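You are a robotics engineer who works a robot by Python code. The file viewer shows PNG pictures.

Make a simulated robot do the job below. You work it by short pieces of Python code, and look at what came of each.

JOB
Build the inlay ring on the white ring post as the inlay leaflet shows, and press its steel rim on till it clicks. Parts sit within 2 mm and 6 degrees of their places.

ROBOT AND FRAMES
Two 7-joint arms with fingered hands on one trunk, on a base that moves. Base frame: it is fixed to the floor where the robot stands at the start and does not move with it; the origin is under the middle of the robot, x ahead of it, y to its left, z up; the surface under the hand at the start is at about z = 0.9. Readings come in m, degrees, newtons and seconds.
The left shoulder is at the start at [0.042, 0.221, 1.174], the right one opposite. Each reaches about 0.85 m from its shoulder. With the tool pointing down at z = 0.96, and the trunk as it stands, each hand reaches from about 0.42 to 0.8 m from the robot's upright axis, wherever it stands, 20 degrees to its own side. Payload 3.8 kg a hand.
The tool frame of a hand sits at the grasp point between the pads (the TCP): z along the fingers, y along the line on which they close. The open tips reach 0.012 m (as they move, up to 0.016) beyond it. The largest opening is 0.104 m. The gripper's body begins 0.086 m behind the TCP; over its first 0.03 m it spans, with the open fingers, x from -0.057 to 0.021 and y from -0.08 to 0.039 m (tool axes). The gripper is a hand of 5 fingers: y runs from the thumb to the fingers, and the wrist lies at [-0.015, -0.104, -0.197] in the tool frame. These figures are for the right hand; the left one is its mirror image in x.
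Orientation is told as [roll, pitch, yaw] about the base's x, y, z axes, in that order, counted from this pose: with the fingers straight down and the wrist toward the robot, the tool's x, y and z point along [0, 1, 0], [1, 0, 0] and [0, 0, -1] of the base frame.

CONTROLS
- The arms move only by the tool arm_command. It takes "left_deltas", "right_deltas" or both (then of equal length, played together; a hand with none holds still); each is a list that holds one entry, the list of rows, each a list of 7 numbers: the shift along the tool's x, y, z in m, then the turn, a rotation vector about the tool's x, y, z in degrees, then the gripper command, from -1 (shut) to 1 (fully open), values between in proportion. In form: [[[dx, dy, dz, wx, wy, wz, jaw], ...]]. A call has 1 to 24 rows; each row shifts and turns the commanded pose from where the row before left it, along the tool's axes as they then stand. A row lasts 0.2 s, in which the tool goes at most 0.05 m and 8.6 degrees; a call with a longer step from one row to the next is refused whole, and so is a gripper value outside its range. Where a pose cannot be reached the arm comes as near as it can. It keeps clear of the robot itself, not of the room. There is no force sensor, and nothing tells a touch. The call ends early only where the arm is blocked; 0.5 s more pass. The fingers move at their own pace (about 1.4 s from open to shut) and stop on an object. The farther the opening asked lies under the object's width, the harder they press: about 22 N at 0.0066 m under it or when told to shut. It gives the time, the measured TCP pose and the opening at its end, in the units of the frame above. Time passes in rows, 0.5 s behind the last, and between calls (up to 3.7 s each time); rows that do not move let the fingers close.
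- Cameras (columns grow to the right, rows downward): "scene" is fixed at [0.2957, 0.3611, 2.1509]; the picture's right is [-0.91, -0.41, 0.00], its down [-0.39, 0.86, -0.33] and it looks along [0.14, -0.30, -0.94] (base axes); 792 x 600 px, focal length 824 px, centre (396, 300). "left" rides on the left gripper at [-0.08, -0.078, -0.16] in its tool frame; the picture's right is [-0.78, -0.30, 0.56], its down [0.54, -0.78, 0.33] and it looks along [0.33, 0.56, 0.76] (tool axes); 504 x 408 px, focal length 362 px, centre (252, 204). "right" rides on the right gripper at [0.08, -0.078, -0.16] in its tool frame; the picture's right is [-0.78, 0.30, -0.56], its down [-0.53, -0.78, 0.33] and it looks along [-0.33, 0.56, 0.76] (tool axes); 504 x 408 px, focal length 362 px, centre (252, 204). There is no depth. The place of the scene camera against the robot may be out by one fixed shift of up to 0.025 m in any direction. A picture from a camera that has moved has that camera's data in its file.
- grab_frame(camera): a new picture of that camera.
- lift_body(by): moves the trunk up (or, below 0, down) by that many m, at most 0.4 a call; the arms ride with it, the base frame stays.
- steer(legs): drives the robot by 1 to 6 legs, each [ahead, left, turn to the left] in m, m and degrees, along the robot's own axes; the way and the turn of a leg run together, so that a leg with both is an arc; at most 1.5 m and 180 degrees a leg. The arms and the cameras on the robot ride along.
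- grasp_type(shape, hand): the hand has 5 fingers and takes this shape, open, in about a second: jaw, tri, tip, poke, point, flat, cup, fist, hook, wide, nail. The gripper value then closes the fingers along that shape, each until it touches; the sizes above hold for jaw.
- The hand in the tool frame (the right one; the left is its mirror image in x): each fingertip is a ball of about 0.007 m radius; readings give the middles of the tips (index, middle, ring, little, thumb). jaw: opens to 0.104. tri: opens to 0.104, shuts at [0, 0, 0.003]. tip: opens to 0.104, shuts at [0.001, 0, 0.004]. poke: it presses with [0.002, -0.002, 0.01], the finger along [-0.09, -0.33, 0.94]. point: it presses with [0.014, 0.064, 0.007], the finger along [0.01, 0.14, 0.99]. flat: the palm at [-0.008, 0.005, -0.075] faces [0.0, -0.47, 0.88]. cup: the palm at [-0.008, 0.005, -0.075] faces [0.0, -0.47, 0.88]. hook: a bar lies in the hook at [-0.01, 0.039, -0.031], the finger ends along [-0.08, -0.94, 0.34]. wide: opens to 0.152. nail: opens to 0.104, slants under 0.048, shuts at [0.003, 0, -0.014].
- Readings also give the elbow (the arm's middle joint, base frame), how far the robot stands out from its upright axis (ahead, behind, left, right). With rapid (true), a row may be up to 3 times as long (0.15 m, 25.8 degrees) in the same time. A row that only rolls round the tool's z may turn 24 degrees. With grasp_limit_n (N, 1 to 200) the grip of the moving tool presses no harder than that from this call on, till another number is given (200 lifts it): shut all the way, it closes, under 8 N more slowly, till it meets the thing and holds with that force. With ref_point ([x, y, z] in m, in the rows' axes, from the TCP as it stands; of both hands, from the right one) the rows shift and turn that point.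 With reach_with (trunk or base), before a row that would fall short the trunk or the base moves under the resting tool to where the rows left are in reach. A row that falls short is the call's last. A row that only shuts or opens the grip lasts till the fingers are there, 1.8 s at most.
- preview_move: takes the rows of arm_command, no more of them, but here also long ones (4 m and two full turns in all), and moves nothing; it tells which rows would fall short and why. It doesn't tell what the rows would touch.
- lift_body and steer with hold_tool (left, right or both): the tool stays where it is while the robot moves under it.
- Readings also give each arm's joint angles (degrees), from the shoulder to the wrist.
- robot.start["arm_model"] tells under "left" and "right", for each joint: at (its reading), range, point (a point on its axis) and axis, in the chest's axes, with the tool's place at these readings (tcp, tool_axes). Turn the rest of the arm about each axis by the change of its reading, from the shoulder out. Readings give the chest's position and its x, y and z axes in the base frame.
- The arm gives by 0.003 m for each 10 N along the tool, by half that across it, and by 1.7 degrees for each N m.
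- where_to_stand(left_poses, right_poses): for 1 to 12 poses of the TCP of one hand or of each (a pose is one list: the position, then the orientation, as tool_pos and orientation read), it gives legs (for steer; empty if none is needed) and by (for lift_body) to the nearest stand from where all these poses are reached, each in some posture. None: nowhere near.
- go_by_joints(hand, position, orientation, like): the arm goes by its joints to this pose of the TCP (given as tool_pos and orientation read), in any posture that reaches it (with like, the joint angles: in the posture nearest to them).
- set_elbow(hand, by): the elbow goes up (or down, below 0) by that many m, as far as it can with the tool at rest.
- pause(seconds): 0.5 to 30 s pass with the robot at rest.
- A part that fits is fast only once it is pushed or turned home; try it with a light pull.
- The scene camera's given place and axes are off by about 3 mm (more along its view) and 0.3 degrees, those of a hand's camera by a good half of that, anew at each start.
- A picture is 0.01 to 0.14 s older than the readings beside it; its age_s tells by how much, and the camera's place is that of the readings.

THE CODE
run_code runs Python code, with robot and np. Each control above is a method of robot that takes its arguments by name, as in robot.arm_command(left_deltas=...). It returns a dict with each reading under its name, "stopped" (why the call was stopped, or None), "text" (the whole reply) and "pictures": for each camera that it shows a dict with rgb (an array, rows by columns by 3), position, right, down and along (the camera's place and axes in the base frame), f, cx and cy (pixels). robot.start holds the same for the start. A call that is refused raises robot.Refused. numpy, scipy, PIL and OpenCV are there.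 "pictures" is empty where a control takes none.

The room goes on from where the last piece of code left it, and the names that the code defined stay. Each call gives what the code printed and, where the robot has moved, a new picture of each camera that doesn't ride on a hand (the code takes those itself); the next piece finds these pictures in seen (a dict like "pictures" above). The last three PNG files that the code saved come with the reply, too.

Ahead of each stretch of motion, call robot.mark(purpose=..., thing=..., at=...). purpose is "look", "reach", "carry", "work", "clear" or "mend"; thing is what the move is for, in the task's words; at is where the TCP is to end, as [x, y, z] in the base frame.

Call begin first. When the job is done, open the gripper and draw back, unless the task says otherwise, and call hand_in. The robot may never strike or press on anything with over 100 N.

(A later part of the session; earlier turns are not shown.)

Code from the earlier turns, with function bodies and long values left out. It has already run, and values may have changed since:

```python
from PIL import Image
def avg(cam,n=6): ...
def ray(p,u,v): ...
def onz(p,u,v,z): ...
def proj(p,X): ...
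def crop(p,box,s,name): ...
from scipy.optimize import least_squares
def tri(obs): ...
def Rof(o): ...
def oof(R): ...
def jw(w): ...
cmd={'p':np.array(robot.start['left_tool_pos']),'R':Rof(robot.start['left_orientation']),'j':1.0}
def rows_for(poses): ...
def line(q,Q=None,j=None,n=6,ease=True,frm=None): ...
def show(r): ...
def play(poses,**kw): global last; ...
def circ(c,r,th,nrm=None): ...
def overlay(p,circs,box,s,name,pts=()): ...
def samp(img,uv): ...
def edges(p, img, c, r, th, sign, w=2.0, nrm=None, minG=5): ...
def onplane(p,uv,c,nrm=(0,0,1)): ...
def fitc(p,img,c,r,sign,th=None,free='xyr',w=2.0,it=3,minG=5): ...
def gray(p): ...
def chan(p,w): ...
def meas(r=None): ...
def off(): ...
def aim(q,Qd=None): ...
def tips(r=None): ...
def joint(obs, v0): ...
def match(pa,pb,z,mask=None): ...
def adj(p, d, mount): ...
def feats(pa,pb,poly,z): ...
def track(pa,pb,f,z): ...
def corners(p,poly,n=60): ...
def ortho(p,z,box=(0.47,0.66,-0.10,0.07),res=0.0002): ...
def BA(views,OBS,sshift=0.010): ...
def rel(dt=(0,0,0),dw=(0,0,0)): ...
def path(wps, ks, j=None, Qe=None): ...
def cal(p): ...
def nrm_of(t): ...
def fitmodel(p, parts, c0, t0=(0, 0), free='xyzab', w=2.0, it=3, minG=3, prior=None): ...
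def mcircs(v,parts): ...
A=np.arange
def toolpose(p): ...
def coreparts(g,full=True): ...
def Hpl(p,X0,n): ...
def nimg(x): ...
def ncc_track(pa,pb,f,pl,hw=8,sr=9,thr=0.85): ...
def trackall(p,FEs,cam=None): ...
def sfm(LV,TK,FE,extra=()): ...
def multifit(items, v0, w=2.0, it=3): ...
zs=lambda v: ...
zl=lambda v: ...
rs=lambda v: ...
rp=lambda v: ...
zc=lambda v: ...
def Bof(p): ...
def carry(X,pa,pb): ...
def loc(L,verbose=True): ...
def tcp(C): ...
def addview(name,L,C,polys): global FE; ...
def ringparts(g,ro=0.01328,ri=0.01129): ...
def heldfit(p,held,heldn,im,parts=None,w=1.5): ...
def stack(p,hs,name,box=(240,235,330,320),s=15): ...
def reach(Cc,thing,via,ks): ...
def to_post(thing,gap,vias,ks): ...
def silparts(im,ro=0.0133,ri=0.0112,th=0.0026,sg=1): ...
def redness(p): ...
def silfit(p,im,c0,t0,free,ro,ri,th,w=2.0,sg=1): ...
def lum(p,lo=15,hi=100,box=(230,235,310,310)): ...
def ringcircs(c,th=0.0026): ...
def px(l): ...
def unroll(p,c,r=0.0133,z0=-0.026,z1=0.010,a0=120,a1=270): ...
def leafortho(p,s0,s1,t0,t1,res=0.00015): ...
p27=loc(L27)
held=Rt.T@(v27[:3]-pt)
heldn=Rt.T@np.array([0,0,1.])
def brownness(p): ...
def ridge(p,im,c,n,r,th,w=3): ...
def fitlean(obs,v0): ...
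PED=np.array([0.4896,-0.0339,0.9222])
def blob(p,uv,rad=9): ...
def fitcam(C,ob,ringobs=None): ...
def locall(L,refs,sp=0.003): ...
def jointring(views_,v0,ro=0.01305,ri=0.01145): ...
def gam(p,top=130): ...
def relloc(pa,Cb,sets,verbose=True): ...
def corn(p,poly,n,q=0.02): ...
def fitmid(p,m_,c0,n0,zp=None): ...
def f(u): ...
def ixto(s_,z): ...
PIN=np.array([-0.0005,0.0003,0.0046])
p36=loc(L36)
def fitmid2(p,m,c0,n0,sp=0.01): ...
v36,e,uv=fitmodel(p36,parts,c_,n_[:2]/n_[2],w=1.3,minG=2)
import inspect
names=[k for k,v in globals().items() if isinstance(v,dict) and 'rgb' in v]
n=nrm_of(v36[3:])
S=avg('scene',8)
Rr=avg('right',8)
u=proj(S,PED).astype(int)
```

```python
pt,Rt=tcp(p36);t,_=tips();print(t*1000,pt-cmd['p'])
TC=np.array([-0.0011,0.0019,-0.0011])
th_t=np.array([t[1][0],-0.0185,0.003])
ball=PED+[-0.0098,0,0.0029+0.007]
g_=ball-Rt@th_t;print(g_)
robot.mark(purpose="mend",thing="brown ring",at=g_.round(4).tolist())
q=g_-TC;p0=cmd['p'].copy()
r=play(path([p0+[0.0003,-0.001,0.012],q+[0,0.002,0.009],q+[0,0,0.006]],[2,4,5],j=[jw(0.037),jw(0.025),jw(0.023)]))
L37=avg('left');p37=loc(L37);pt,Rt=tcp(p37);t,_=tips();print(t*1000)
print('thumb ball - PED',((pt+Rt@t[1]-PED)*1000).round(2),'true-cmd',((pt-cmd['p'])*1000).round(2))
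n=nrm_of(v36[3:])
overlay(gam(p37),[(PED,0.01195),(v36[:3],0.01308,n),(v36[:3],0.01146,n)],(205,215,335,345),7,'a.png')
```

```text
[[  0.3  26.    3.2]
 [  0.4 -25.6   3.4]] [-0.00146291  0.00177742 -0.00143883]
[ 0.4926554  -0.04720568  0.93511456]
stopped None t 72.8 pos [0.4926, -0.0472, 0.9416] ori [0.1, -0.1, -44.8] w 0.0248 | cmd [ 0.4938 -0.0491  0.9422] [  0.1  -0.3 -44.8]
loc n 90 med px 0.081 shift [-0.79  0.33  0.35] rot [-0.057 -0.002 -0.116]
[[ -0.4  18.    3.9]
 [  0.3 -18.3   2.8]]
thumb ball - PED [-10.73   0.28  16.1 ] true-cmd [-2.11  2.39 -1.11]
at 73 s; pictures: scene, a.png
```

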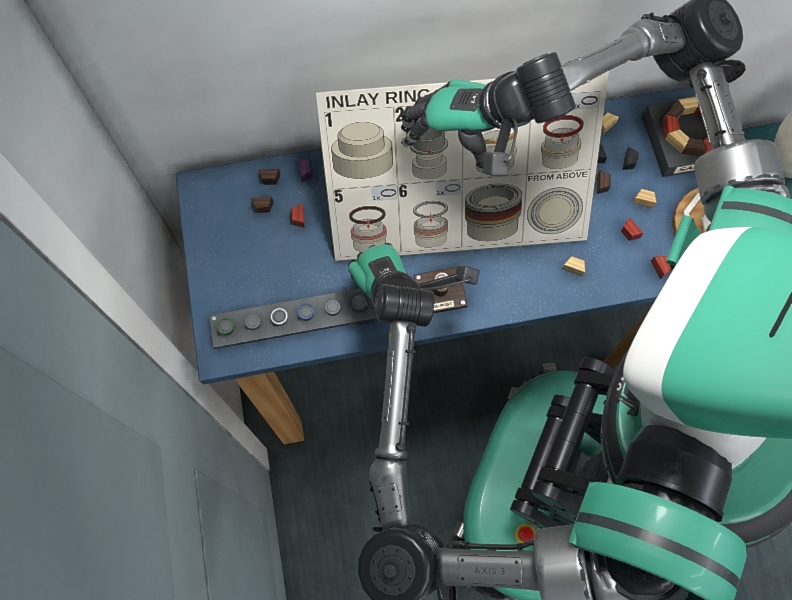

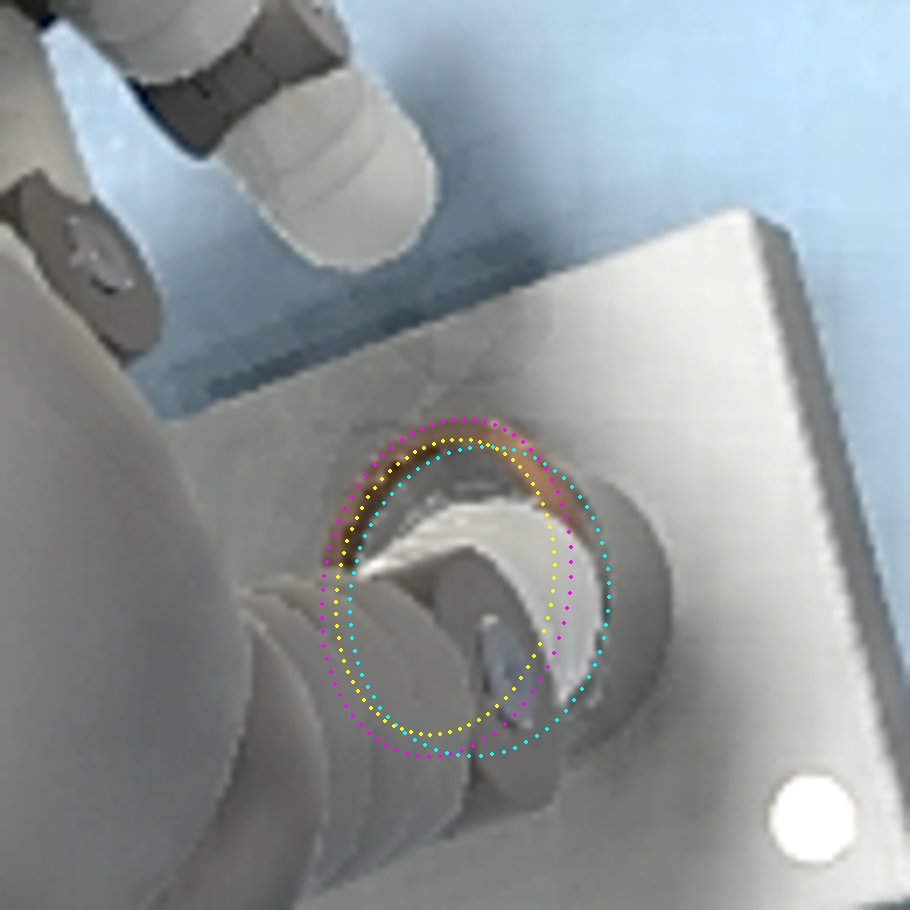

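```python
q=rel(dw=(0.0007,-0.0002,-0.0063))
r=play(line(q,n=3))
L38=avg('left');p38=loc(L38);pt,Rt=tcp(p38);t,_=tips();print(t*1000)
print('thumb ball - PED',((pt+Rt@t[1]-PED)*1000).round(2),'true-cmd',((pt-cmd['p'])*1000).round(2))
n=nrm_of(v36[3:])
overlay(gam(p38),[(PED,0.01195),(v36[:3],0.01308,n),(PED+[0.001,0,0.0029],0.01308)],(235,245,315,325),11,'a.png')
crop(gam(p38),(235,245,315,325),11,'b.png')
```

```text
stopped None t 73.7 pos [0.4926, -0.0486, 0.9352] ori [0.1, -0.2, -44.8] w 0.0256 | cmd [ 0.4945 -0.0493  0.9359] [  0.1  -0.3 -44.8]
loc n 83 med px 0.071 shift [-0.3  -0.51 -0.15] rot [-0.076  0.08  -0.047]
[[ -0.5  19.3   4.2]
 [  0.2 -19.1   2.2]]
thumb ball - PED [-10.59   0.07  11.05] true-cmd [-2.02  1.9  -0.45]
at 74 s; pictures: scene, a.png, b.png
```

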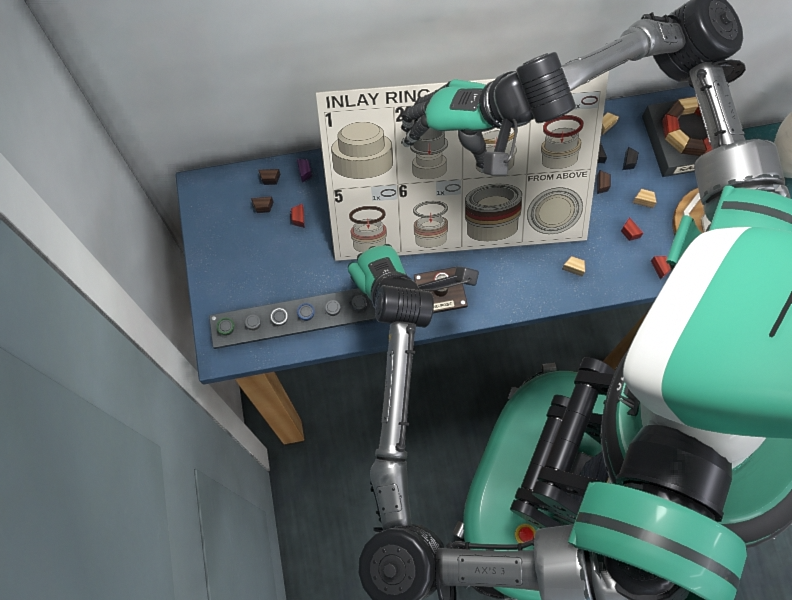

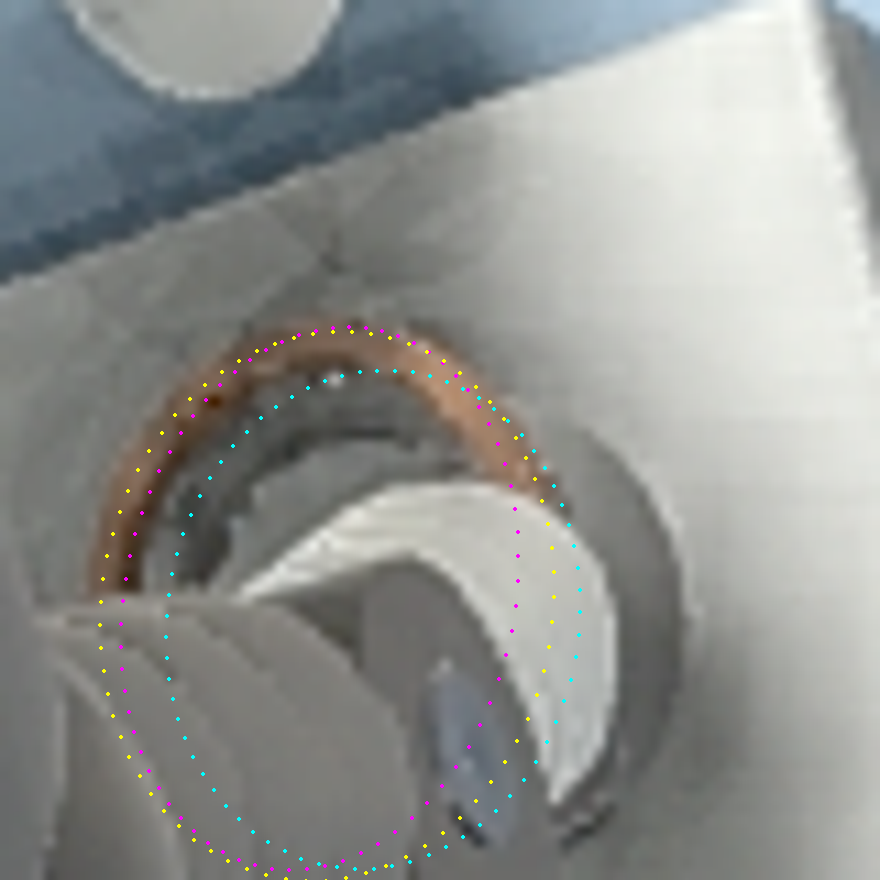

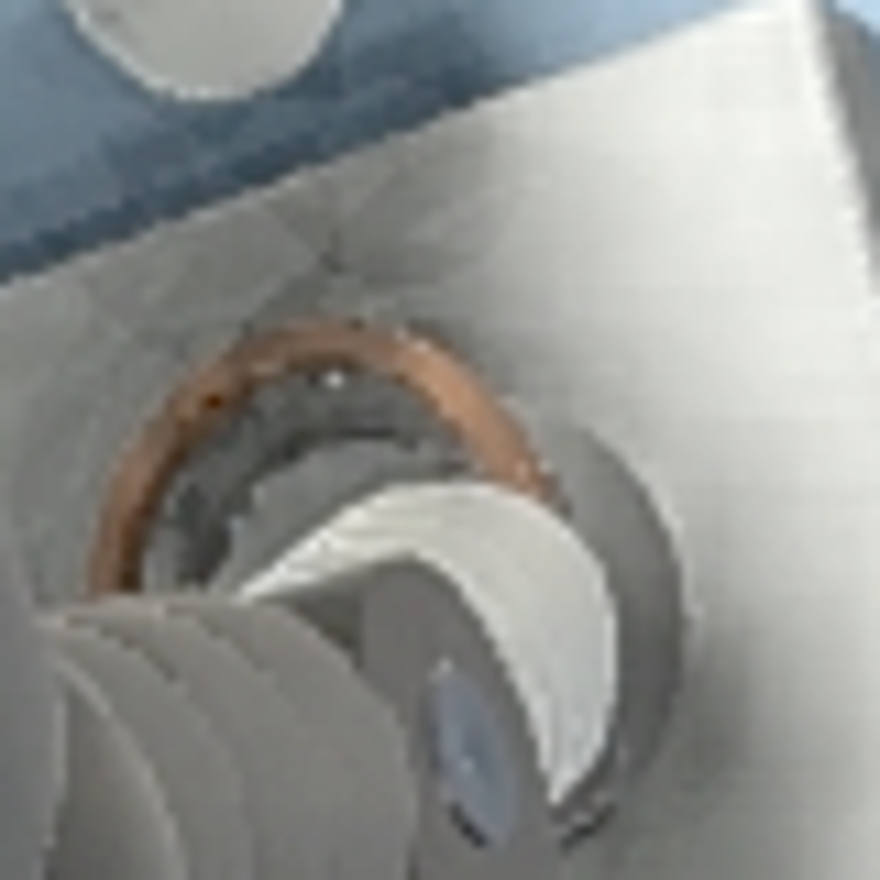

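```python
Cc=PED+[0.0012,0,0.00145];PINm=np.array([-0.0005,0.0003,0.0046]);TC=np.array([-0.0016,0.0019,-0.0012])
g_=Cc-Rt@PINm;print(g_)
robot.mark(purpose="reach",thing="brown ring",at=g_.round(4).tolist())
q=g_-TC;p0=cmd['p'].copy()
r=play(path([p0+[0,0,0.005],q+[0.0002,-0.001,0.010],q],[2,4,7],j=[jw(0.023),jw(0.037),jw(0.037)]))
L39=avg('left',10);p39=loc(L39);pt,Rt=tcp(p39);t,_=tips();print(t*1000)
print('true-cmd',((pt-cmd['p'])*1000).round(2))
g=chan(p39,(1,0,0)) if False else None
overlay(gam(p39),[(PED,0.01195),(PED+[0.0012,0,0.0029],0.01308),(PED+[0.0012,0,0.0029],0.01146)],(230,235,310,310),12,'a.png')
crop(gam(p39),(230,235,310,310),12,'b.png')
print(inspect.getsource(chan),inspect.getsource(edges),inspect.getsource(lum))
```

```text
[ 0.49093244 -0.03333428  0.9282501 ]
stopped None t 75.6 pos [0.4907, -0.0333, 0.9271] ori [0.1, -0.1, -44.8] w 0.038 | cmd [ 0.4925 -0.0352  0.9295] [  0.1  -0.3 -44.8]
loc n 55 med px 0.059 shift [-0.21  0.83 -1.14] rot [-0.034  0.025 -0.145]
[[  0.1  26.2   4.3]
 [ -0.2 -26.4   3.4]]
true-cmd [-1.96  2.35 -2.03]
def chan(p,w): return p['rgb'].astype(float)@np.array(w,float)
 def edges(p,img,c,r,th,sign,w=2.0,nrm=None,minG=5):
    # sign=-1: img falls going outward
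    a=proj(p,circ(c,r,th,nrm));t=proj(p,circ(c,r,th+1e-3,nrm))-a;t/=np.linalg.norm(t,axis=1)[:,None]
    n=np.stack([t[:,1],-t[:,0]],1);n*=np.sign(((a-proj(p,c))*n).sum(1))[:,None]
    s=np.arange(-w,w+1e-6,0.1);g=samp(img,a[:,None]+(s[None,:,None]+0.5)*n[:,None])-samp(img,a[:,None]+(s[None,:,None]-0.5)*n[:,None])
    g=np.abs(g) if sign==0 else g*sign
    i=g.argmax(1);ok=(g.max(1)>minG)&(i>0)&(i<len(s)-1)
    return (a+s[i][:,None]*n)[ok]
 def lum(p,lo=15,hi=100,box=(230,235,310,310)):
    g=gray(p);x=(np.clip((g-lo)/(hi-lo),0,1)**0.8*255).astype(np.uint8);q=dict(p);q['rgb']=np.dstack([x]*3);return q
at 76 s; pictures: scene, a.png, b.png
```

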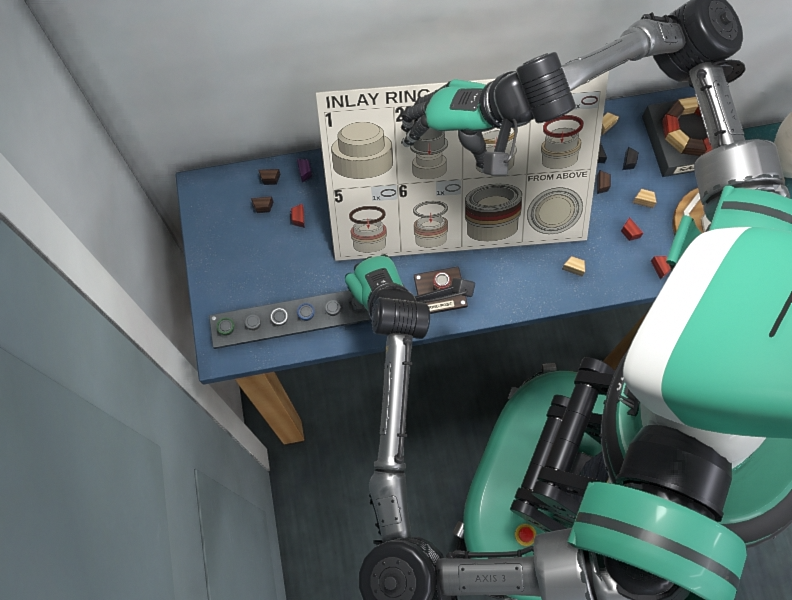

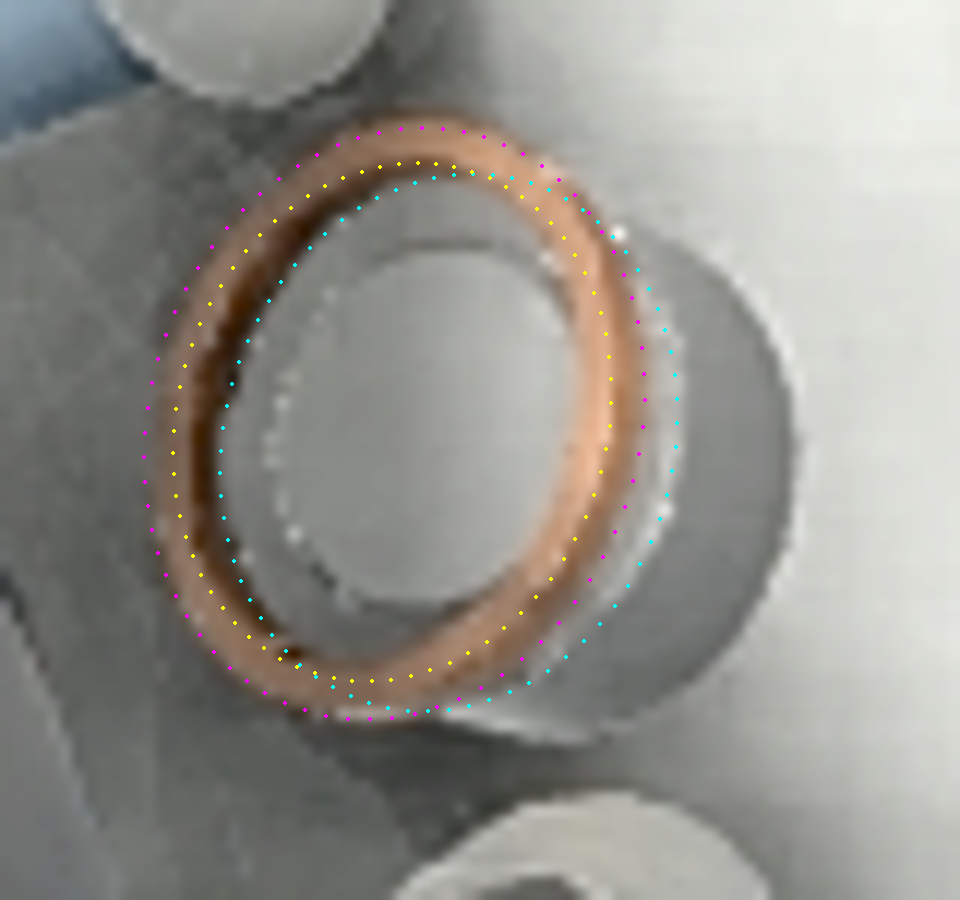

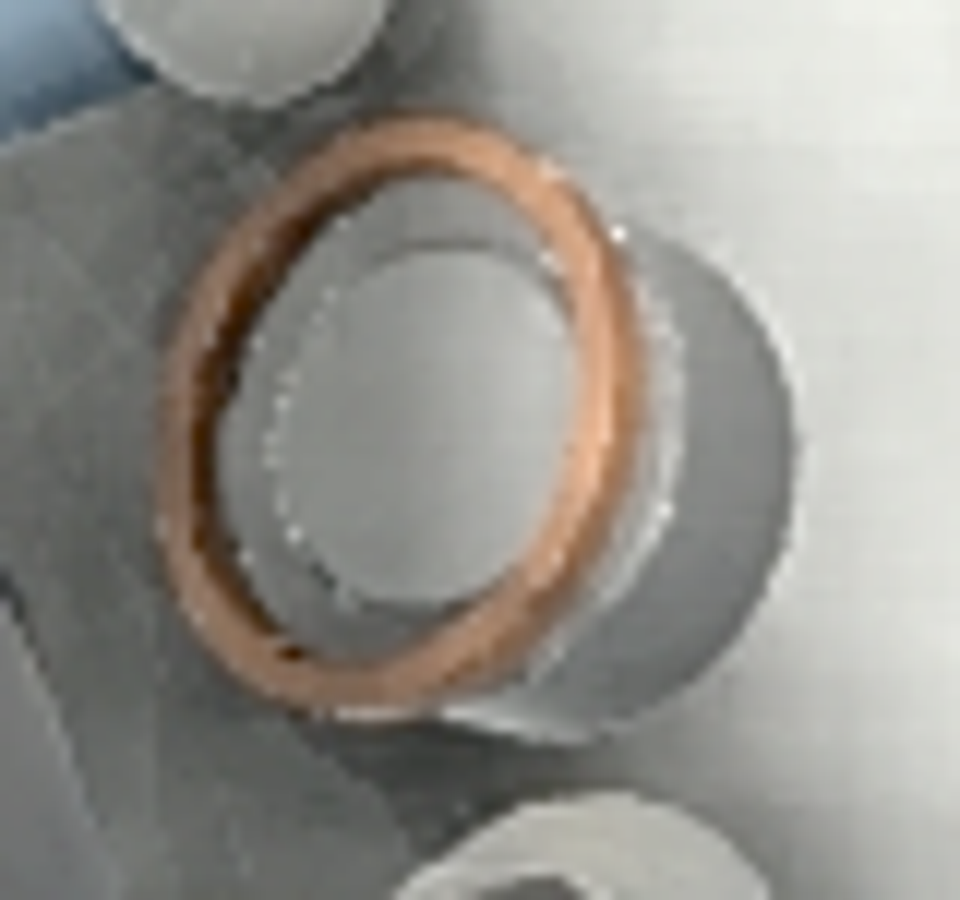

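```python
def brownparts(p,full=True):
    R_=chan(p,(1,0,0));RB=chan(p,(1,0,-1));G=gray(p)
    return R_,RB,G
def show_fit(p,c0,t0,ro,ri,im,outer,inner,free='xyzab',w=2.0):
    parts=[(0,ro,-1,outer,im),(0,ri,1,inner,im)]
    v,e,uv=fitmodel(p,parts,c0,t0,free=free,w=w)
    return v,e,uv,parts
ims=[]
for nm in ['p26','p27','p36','p38','p39']:
    p=globals()[nm];u=proj(p,PED).astype(int)
    crop(gam(p),(u[0]-32,u[1]-36,u[0]+32,u[1]+30),8,'t.png');ims.append(np.array(Image.open('t.png')))
for nm in ['p12']:
    p=globals()[nm];u=proj(p,np.array([0.6658,0.0886,0.9222])).astype(int)
    crop(gam(p),(u[0]-32,u[1]-36,u[0]+32,u[1]+30),8,'t.png');ims.append(np.array(Image.open('t.png')))
Image.fromarray(np.vstack([np.hstack(ims[:3]),np.hstack(ims[3:])])).save('a.png')
ims=[]
for nm in ['p13','p14','p20','p21','p22','p27']:
    p=globals()[nm]
    crop(gam(p),(232,236,300,306),7,'t.png');ims.append(np.array(Image.open('t.png')))
Image.fromarray(np.vstack([np.hstack(ims[:3]),np.hstack(ims[3:])])).save('b.png')
print(held,heldn if 'heldn' in globals() else None,PIN)
```

```text
[-0.00083882 -0.00093238  0.00202067] [ 0.00139697  0.00285445 -0.99989879] [-0.0005  0.0003  0.0046]
at 76 s; pictures: a.png, t.png, b.png
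```

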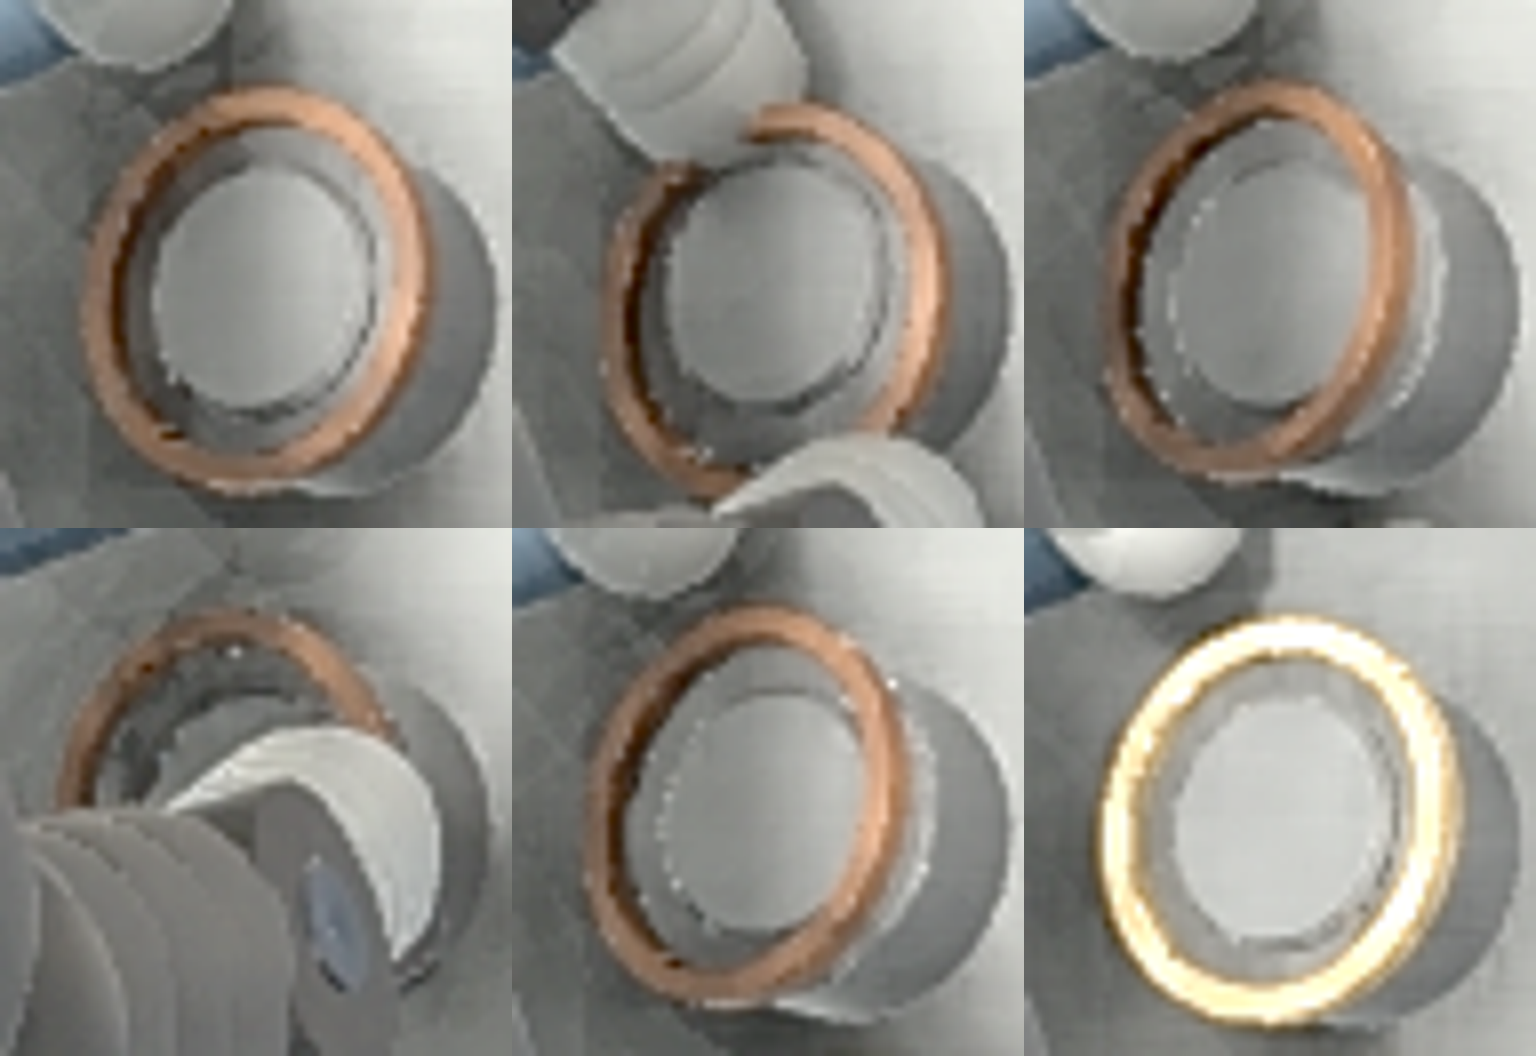

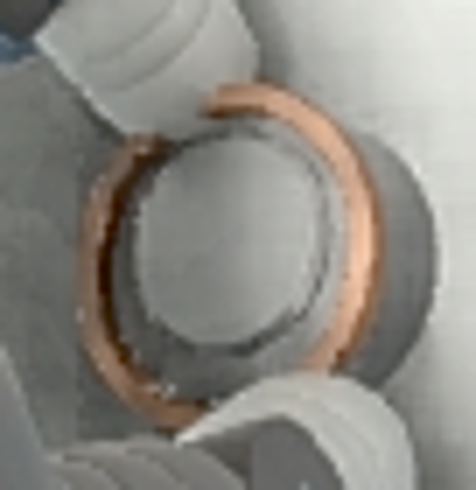

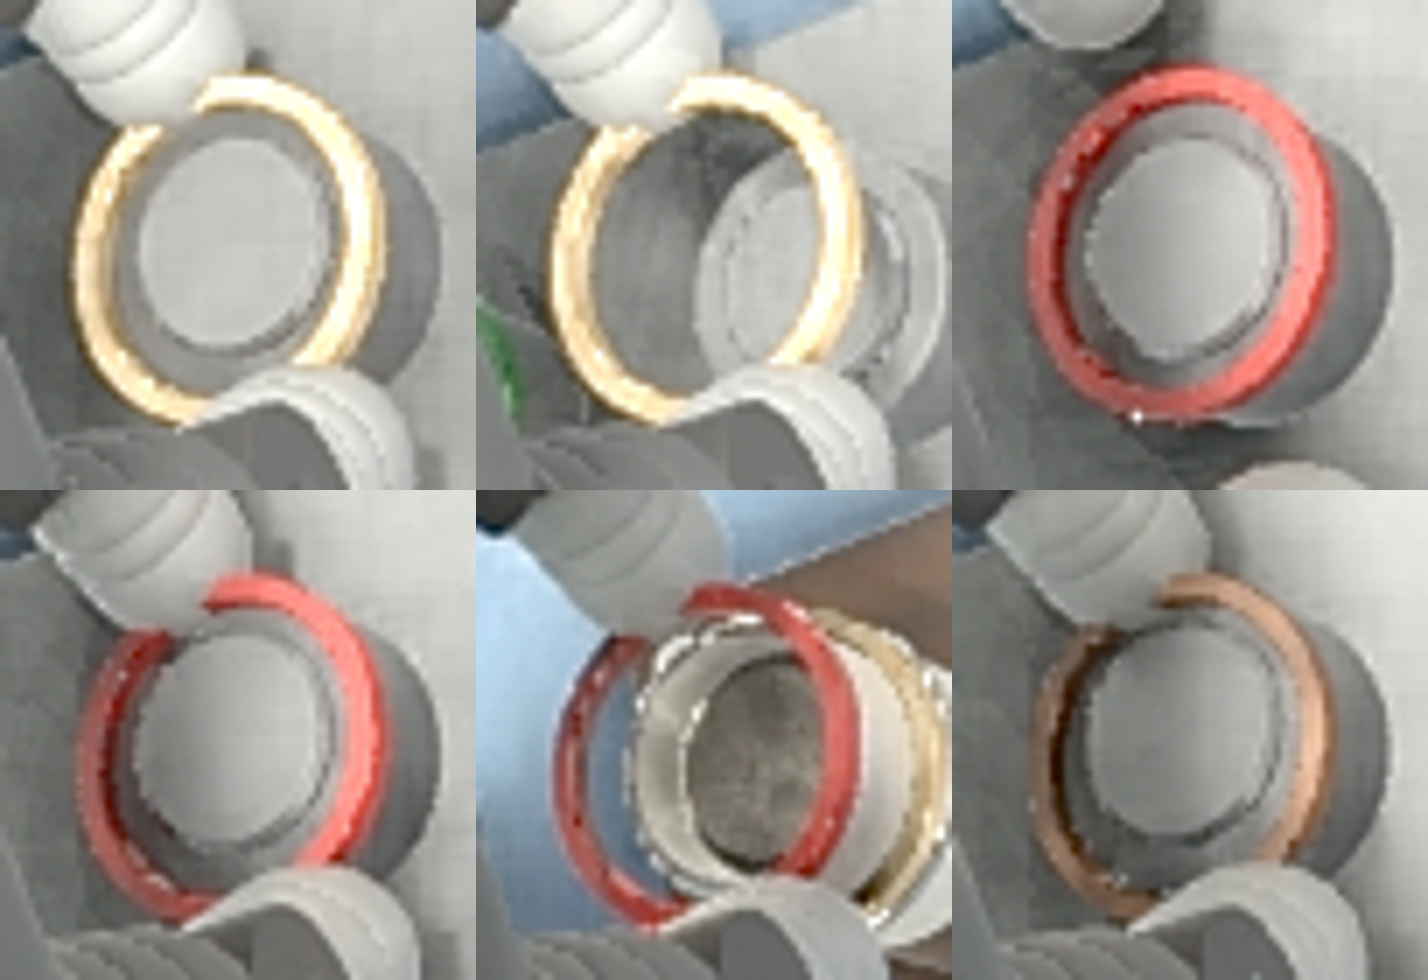

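```python
def midpts(p,c,n,angs,w=3.0):
    # ridge (centre line) of the top face in the red channel
    im=chan(p,(1,0,-0.6))
    th=np.radians(angs);a=proj(p,circ(c,0.01227,th,n));t=proj(p,circ(c,0.01227,th+1e-3,n))-a;t/=np.linalg.norm(t,axis=1)[:,None]
    nn=np.stack([t[:,1],-t[:,0]],1);s=np.arange(-w,w+1e-6,0.05)
    g=samp(im,a[:,None]+s[None,:,None]*nn[:,None]);g=g-g.max(1,keepdims=True)*0.75;g=g.clip(0)
    k=(g*s).sum(1)/g.sum(1);return a+k[:,None]*nn
def fitring(p,c,n,angs,fixz=None):
    c=np.array(c,float);t=n[:2]/n[2]
    for it in range(3):
        m=midpts(p,c,nrm_of(t),angs)
        def f(x):
            nn=nrm_of(x[3:]);r=(np.linalg.norm(onplane(p,m,x[:3],nn)-x[:3],axis=1)-0.01227)*1000
            return np.r_[r,0 if fixz is None else (x[2]-fixz)*1e5]
        s=least_squares(f,[*c,*t],x_scale=[1e-3]*3+[.05]*2,loss='soft_l1',f_scale=0.1);c,t=s.x[:3],s.x[3:]
    return c,t,np.sqrt(np.mean(s.fun**2))
z=np.array([0,0,1.])
for nm,n0 in [('p26',z),('p36',nrm_of([.18,0])),('p39',nrm_of([.12,0]))]:
    p=globals()[nm]
    for fz in [None,PED[2]+0.0029]:
        c,t,e=fitring(p,PED+[0 if nm=='p26' else 0.0015,0,0.0029],n0,A(0,360,3.),fz)
        print(nm,fz,((c-PED)*1000).round(2),np.degrees(t).round(1),round(e,3))
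c39,t39=c,t;n39=nrm_of(t39)
overlay(gam(p38),[(c39,0.01227,n39),(v36[:3],0.01227,nrm_of(v36[3:]))],(235,245,315,325),11,'a.png')
overlay(gam(p39),[(c39,0.01227,n39)],(230,235,310,310),11,'b.png')
```

```text
p26 None [-0.38 -0.19  2.7 ] [0.5 0.2] 0.152
p26 0.9251 [-0.51 -0.19  2.9 ] [0.6 0.2] 0.15
p36 None [ 1.82 -0.12  2.49] [10.1  0.4] 0.182
p36 0.9251 [ 1.54 -0.11  2.9 ] [10.3  0.5] 0.182
p39 None [ 2.09 -0.2   2.23] [7.7 0.1] 0.123
p39 0.9251 [ 1.63 -0.2   2.9 ] [8.  0.1] 0.123
at 76 s; pictures: a.png, b.png
```

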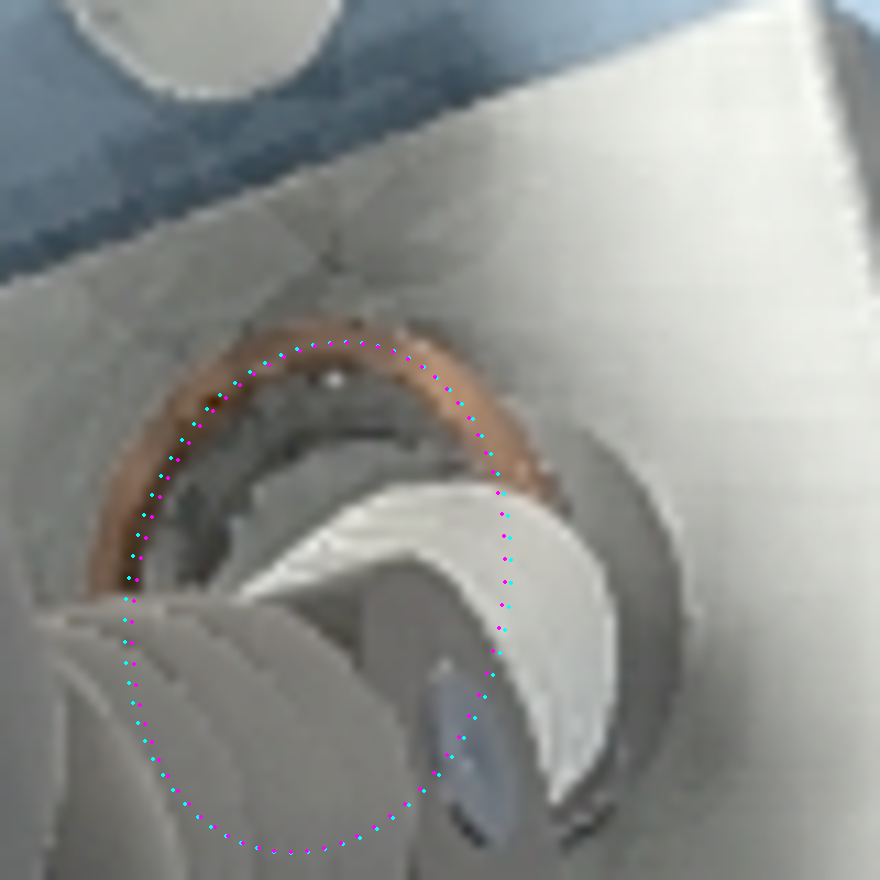

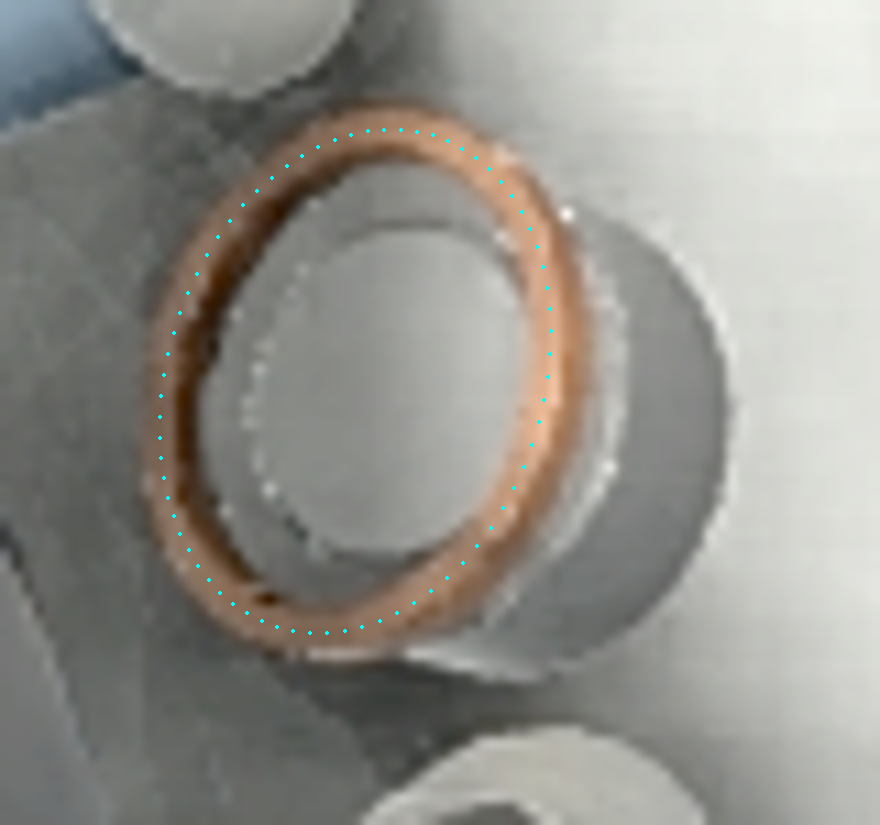

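```python
def intool(p,c,t,th):
    pt,Rt=tcp(p);n=nrm_of(t);m=Rt.T@(c-n*th/2-pt);nt=Rt.T@n
    return 'mid in tool',(m*1000).round(2),'tilt x,y',np.degrees(nt[:2]).round(1)
vis=np.r_[A(-15,75,3.),A(175,290,3.)]
out=[]
for nm,P_,th in [('p12',np.array([0.6658,0.0886,0.9222]),0.0026),('p13',np.array([0.6658,0.0886,0.9222]),0.0026),('p20',np.array([0.5248,-0.0094,0.9222]),0.0029),('p21',np.array([0.5248,-0.0094,0.9222]),0.0029),('p26',PED,0.0029),('p27',PED,0.0029),('p39',PED+[0.002,0,0],0.0029)]:
    p=globals()[nm]
    for fz in [None,P_[2]+th-0.0002]:
        c,t,e=fitring(p,P_+[0,0,th],z,vis,fz)
        print(nm,fz is not None,((c-P_)*1000).round(2),np.degrees(t).round(1),round(e,3),intool(p,c,t,th))
    if nm in('p13','p21','p27'):
        m=midpts(p,c,nrm_of(t),vis)
        overlay(gam(p),[(c,0.01227,nrm_of(t))],(232,236,300,306),8,'t.png',pts=m);out.append(np.array(Image.open('t.png')))
Image.fromarray(np.hstack(out)).save('a.png')
```

```text
p12 False [ 0.4  -0.05  1.66] [-0.4 -0.9] 0.095 ('mid in tool', array([-1.33,  0.19,  5.56]), 'tilt x,y', array([-0.7,  0.4]))
p12 True [-0.11 -0.01  2.4 ] [-0.1 -0.5] 0.096 ('mid in tool', array([-1.67, -0.19,  4.82]), 'tilt x,y', array([-0.2,  0.4]))
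p13 False [-0.88  0.58  3.47] [ 0.8 -0.9] 0.072 ('mid in tool', array([-0.86, -0.19,  3.7 ]), 'tilt x,y', array([0.1, 1.3]))
p13 True [-0.14  0.54  2.4 ] [ 0.3 -1.5] 0.077 ('mid in tool', array([-0.35,  0.36,  4.77]), 'tilt x,y', array([-0.7,  1.3]))
p20 False [ 0.17 -0.29  2.04] [-0.2 -0.3] 0.057 ('mid in tool', array([-0.78,  0.63,  4.82]), 'tilt x,y', array([-0.2,  0.2]))
p20 True [-0.3  -0.26  2.7 ] [0.1 0.1] 0.06 ('mid in tool', array([-1.1 ,  0.28,  4.15]), 'tilt x,y', array([0.3, 0.1]))
p21 False [-1.03  0.56  2.96] [ 1.3 -2. ] 0.16 ('mid in tool', array([-0.82, -1.05,  3.99]), 'tilt x,y', array([-0.3,  2.4]))
p21 True [-0.85  0.55  2.7 ] [ 1.2 -2.2] 0.16 ('mid in tool', array([-0.7 , -0.91,  4.25]), 'tilt x,y', array([-0.5,  2.5]))
p26 False [ 0.07 -0.21  2.02] [ 0.3 -0.7] 0.078 ('mid in tool', array([-1.4 ,  0.9 ,  5.39]), 'tilt x,y', array([-0.2,  0.7]))
p26 True [-0.4  -0.18  2.7 ] [ 0.7 -0.3] 0.079 ('mid in tool', array([-1.72,  0.54,  4.71]), 'tilt x,y', array([0.3, 0.7]))
p27 False [-1.64  0.94  3.26] [0.8 0.1] 0.136 ('mid in tool', array([-1.12, -1.34,  3.06]), 'tilt x,y', array([0.7, 0.7]))
p27 True [-1.25  0.92  2.7 ] [ 0.5 -0.3] 0.137 ('mid in tool', array([-0.84, -1.04,  3.62]), 'tilt x,y', array([0.3, 0.7]))
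p39 False [-0.26 -0.14  2.66] [7.8 0.4] 0.111 ('mid in tool', array([-0.42,  1.22,  4.  ]), 'tilt x,y', array([5.7, 5.3]))
p39 True [-0.29 -0.14  2.7 ] [7.8 0.4] 0.111 ('mid in tool', array([-0.44,  1.2 ,  3.96]), 'tilt x,y', array([5.8, 5.3]))
at 76 s; pictures: t.png, a.png
```

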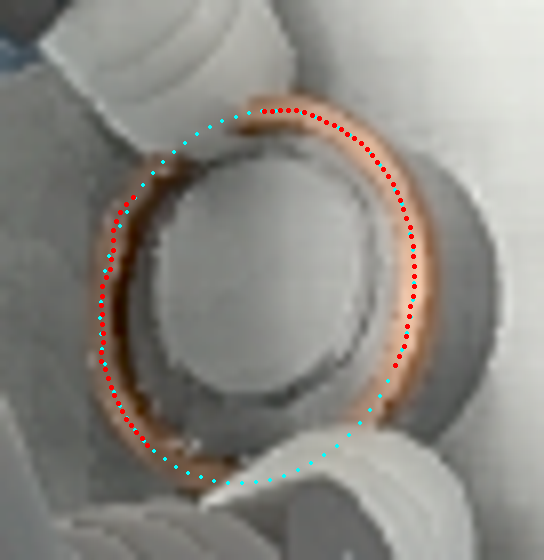

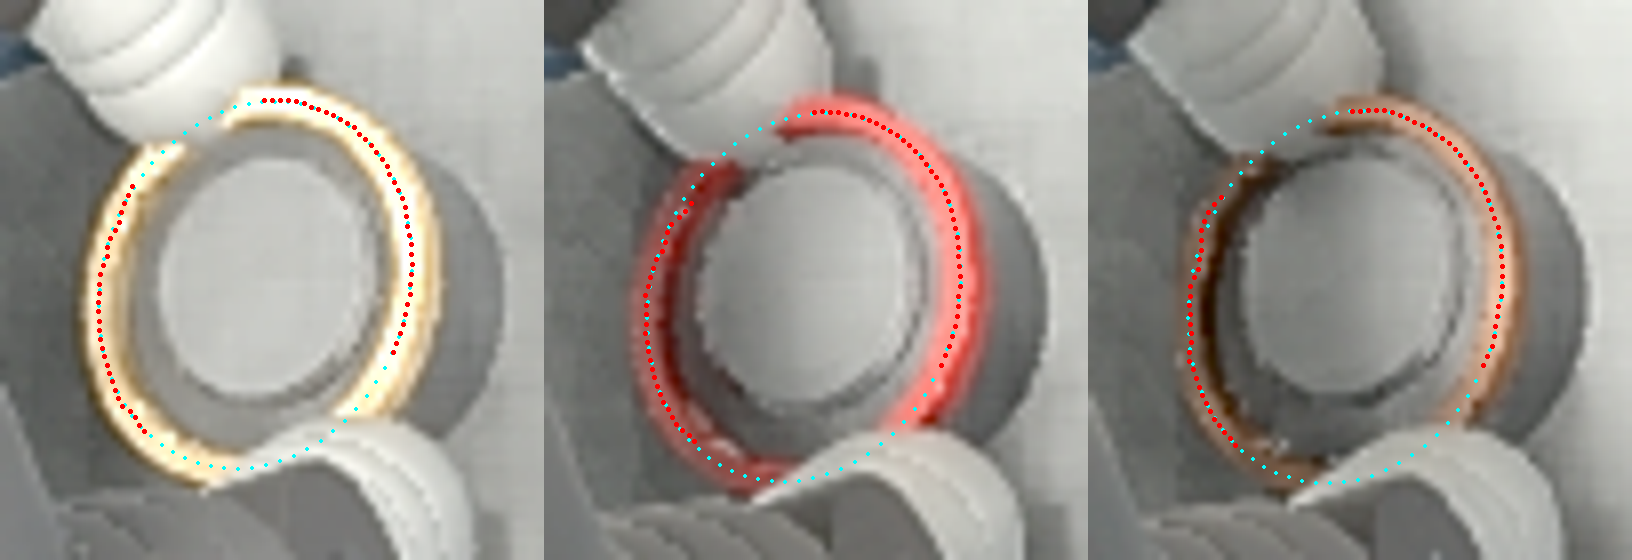

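```python
q=np.array([0.4980,-0.0494,0.9363])
robot.mark(purpose="mend",thing="brown ring",at=(q+[-0.002,0.002,-0.001]).round(4).tolist())
p0=cmd['p'].copy()
r=play(path([p0+[0.0005,-0.001,0.012],q+[0.004,0.0005,0.007],q+[0.003,0,0.0028],q],[2,4,6,9],j=[jw(0.037),jw(0.023),jw(0.023),jw(0.023)]))
L40=avg('left',10);p40=loc(L40);pt,Rt=tcp(p40);t,_=tips();print(t*1000)
print('thumb ball - PED',((pt+Rt@t[1]-PED)*1000).round(2),'true-cmd',((pt-cmd['p'])*1000).round(2))
c26=PED+[-0.0004,-0.0002,0.0027]
overlay(gam(p40),[(c26,0.01227),(c39,0.01227,n39),(PED,0.01195)],(240,245,320,325),11,'a.png')
```

```text
stopped None t 77.9 pos [0.497, -0.0486, 0.9349] ori [0.1, -0.1, -44.7] w 0.0234 | cmd [ 0.498  -0.0494  0.9363] [  0.1  -0.3 -44.8]
loc n 65 med px 0.057 shift [0.16 0.16 0.41] rot [-0.032  0.029 -0.022]
[[ -0.1  18.8   4. ]
 [  0.3 -18.1   3. ]]
thumb ball - PED [-5.73 -0.41 11.08] true-cmd [-1.48  2.14 -0.03]
at 78 s; pictures: scene, a.png
```

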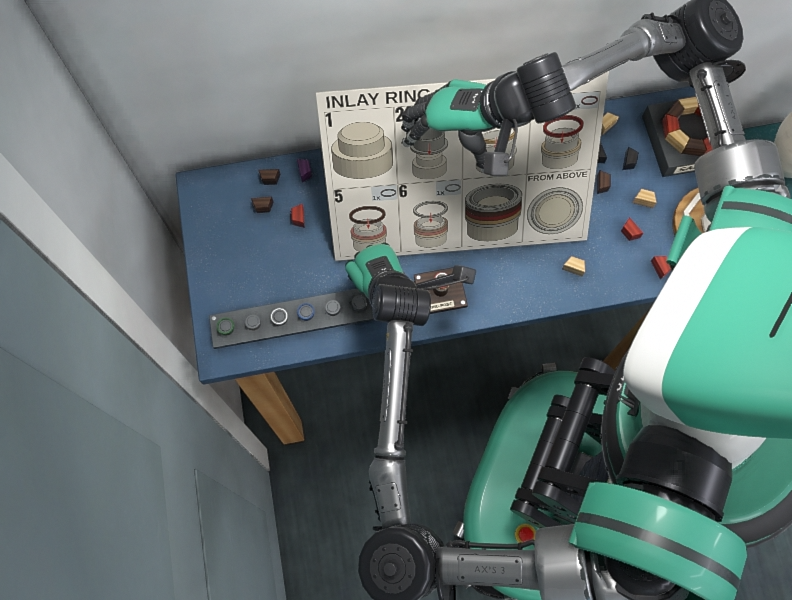

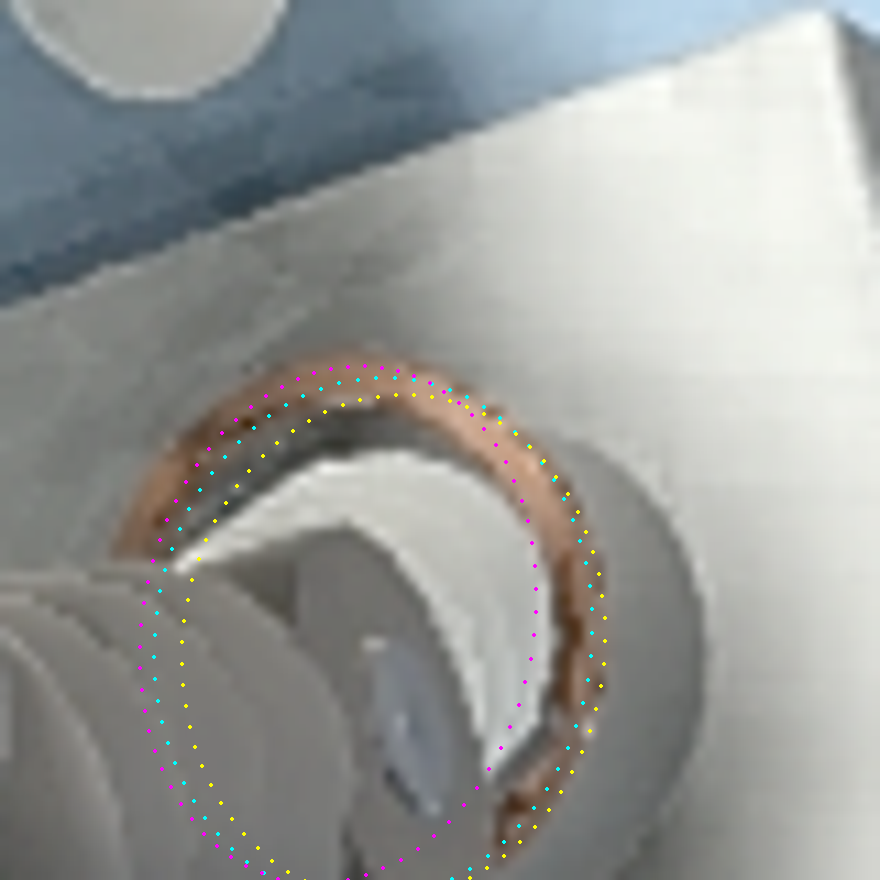

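```python
out=[]
for nm,angs in [('p40',np.r_[A(-20,0,3.),A(215,360,3.)]),('p40',np.r_[A(165,360,3.)]),('p38',np.r_[A(235,365,3.)])]:
    p=globals()[nm]
    for fz in [PED[2]+0.0027]:
        c,t,e=fitring(p,PED+[0.001,0,0.0027],z,angs,fz)
        print(nm,((c-c26)*1000).round(2),np.degrees(t).round(1),round(e,3))
    m=midpts(p,c,nrm_of(t),angs)
    overlay(gam(p),[(c,0.01227,nrm_of(t))],(240,265,305,330),8,'t.png',pts=m);out.append(np.array(Image.open('t.png')))
Image.fromarray(np.hstack(out)).save('a.png')
crop(gam(p40),(240,260,310,330),13,'b.png')
```

```text
p40 [1.63 0.62 0.  ] [-5.9 -0.8] 0.172
p40 [ 2.92  0.19 -0.  ] [  1.1 -13.5] 0.259
p38 [2.11 0.1  0.  ] [-2.4  1.6] 0.211
at 78 s; pictures: t.png, a.png, b.png
```

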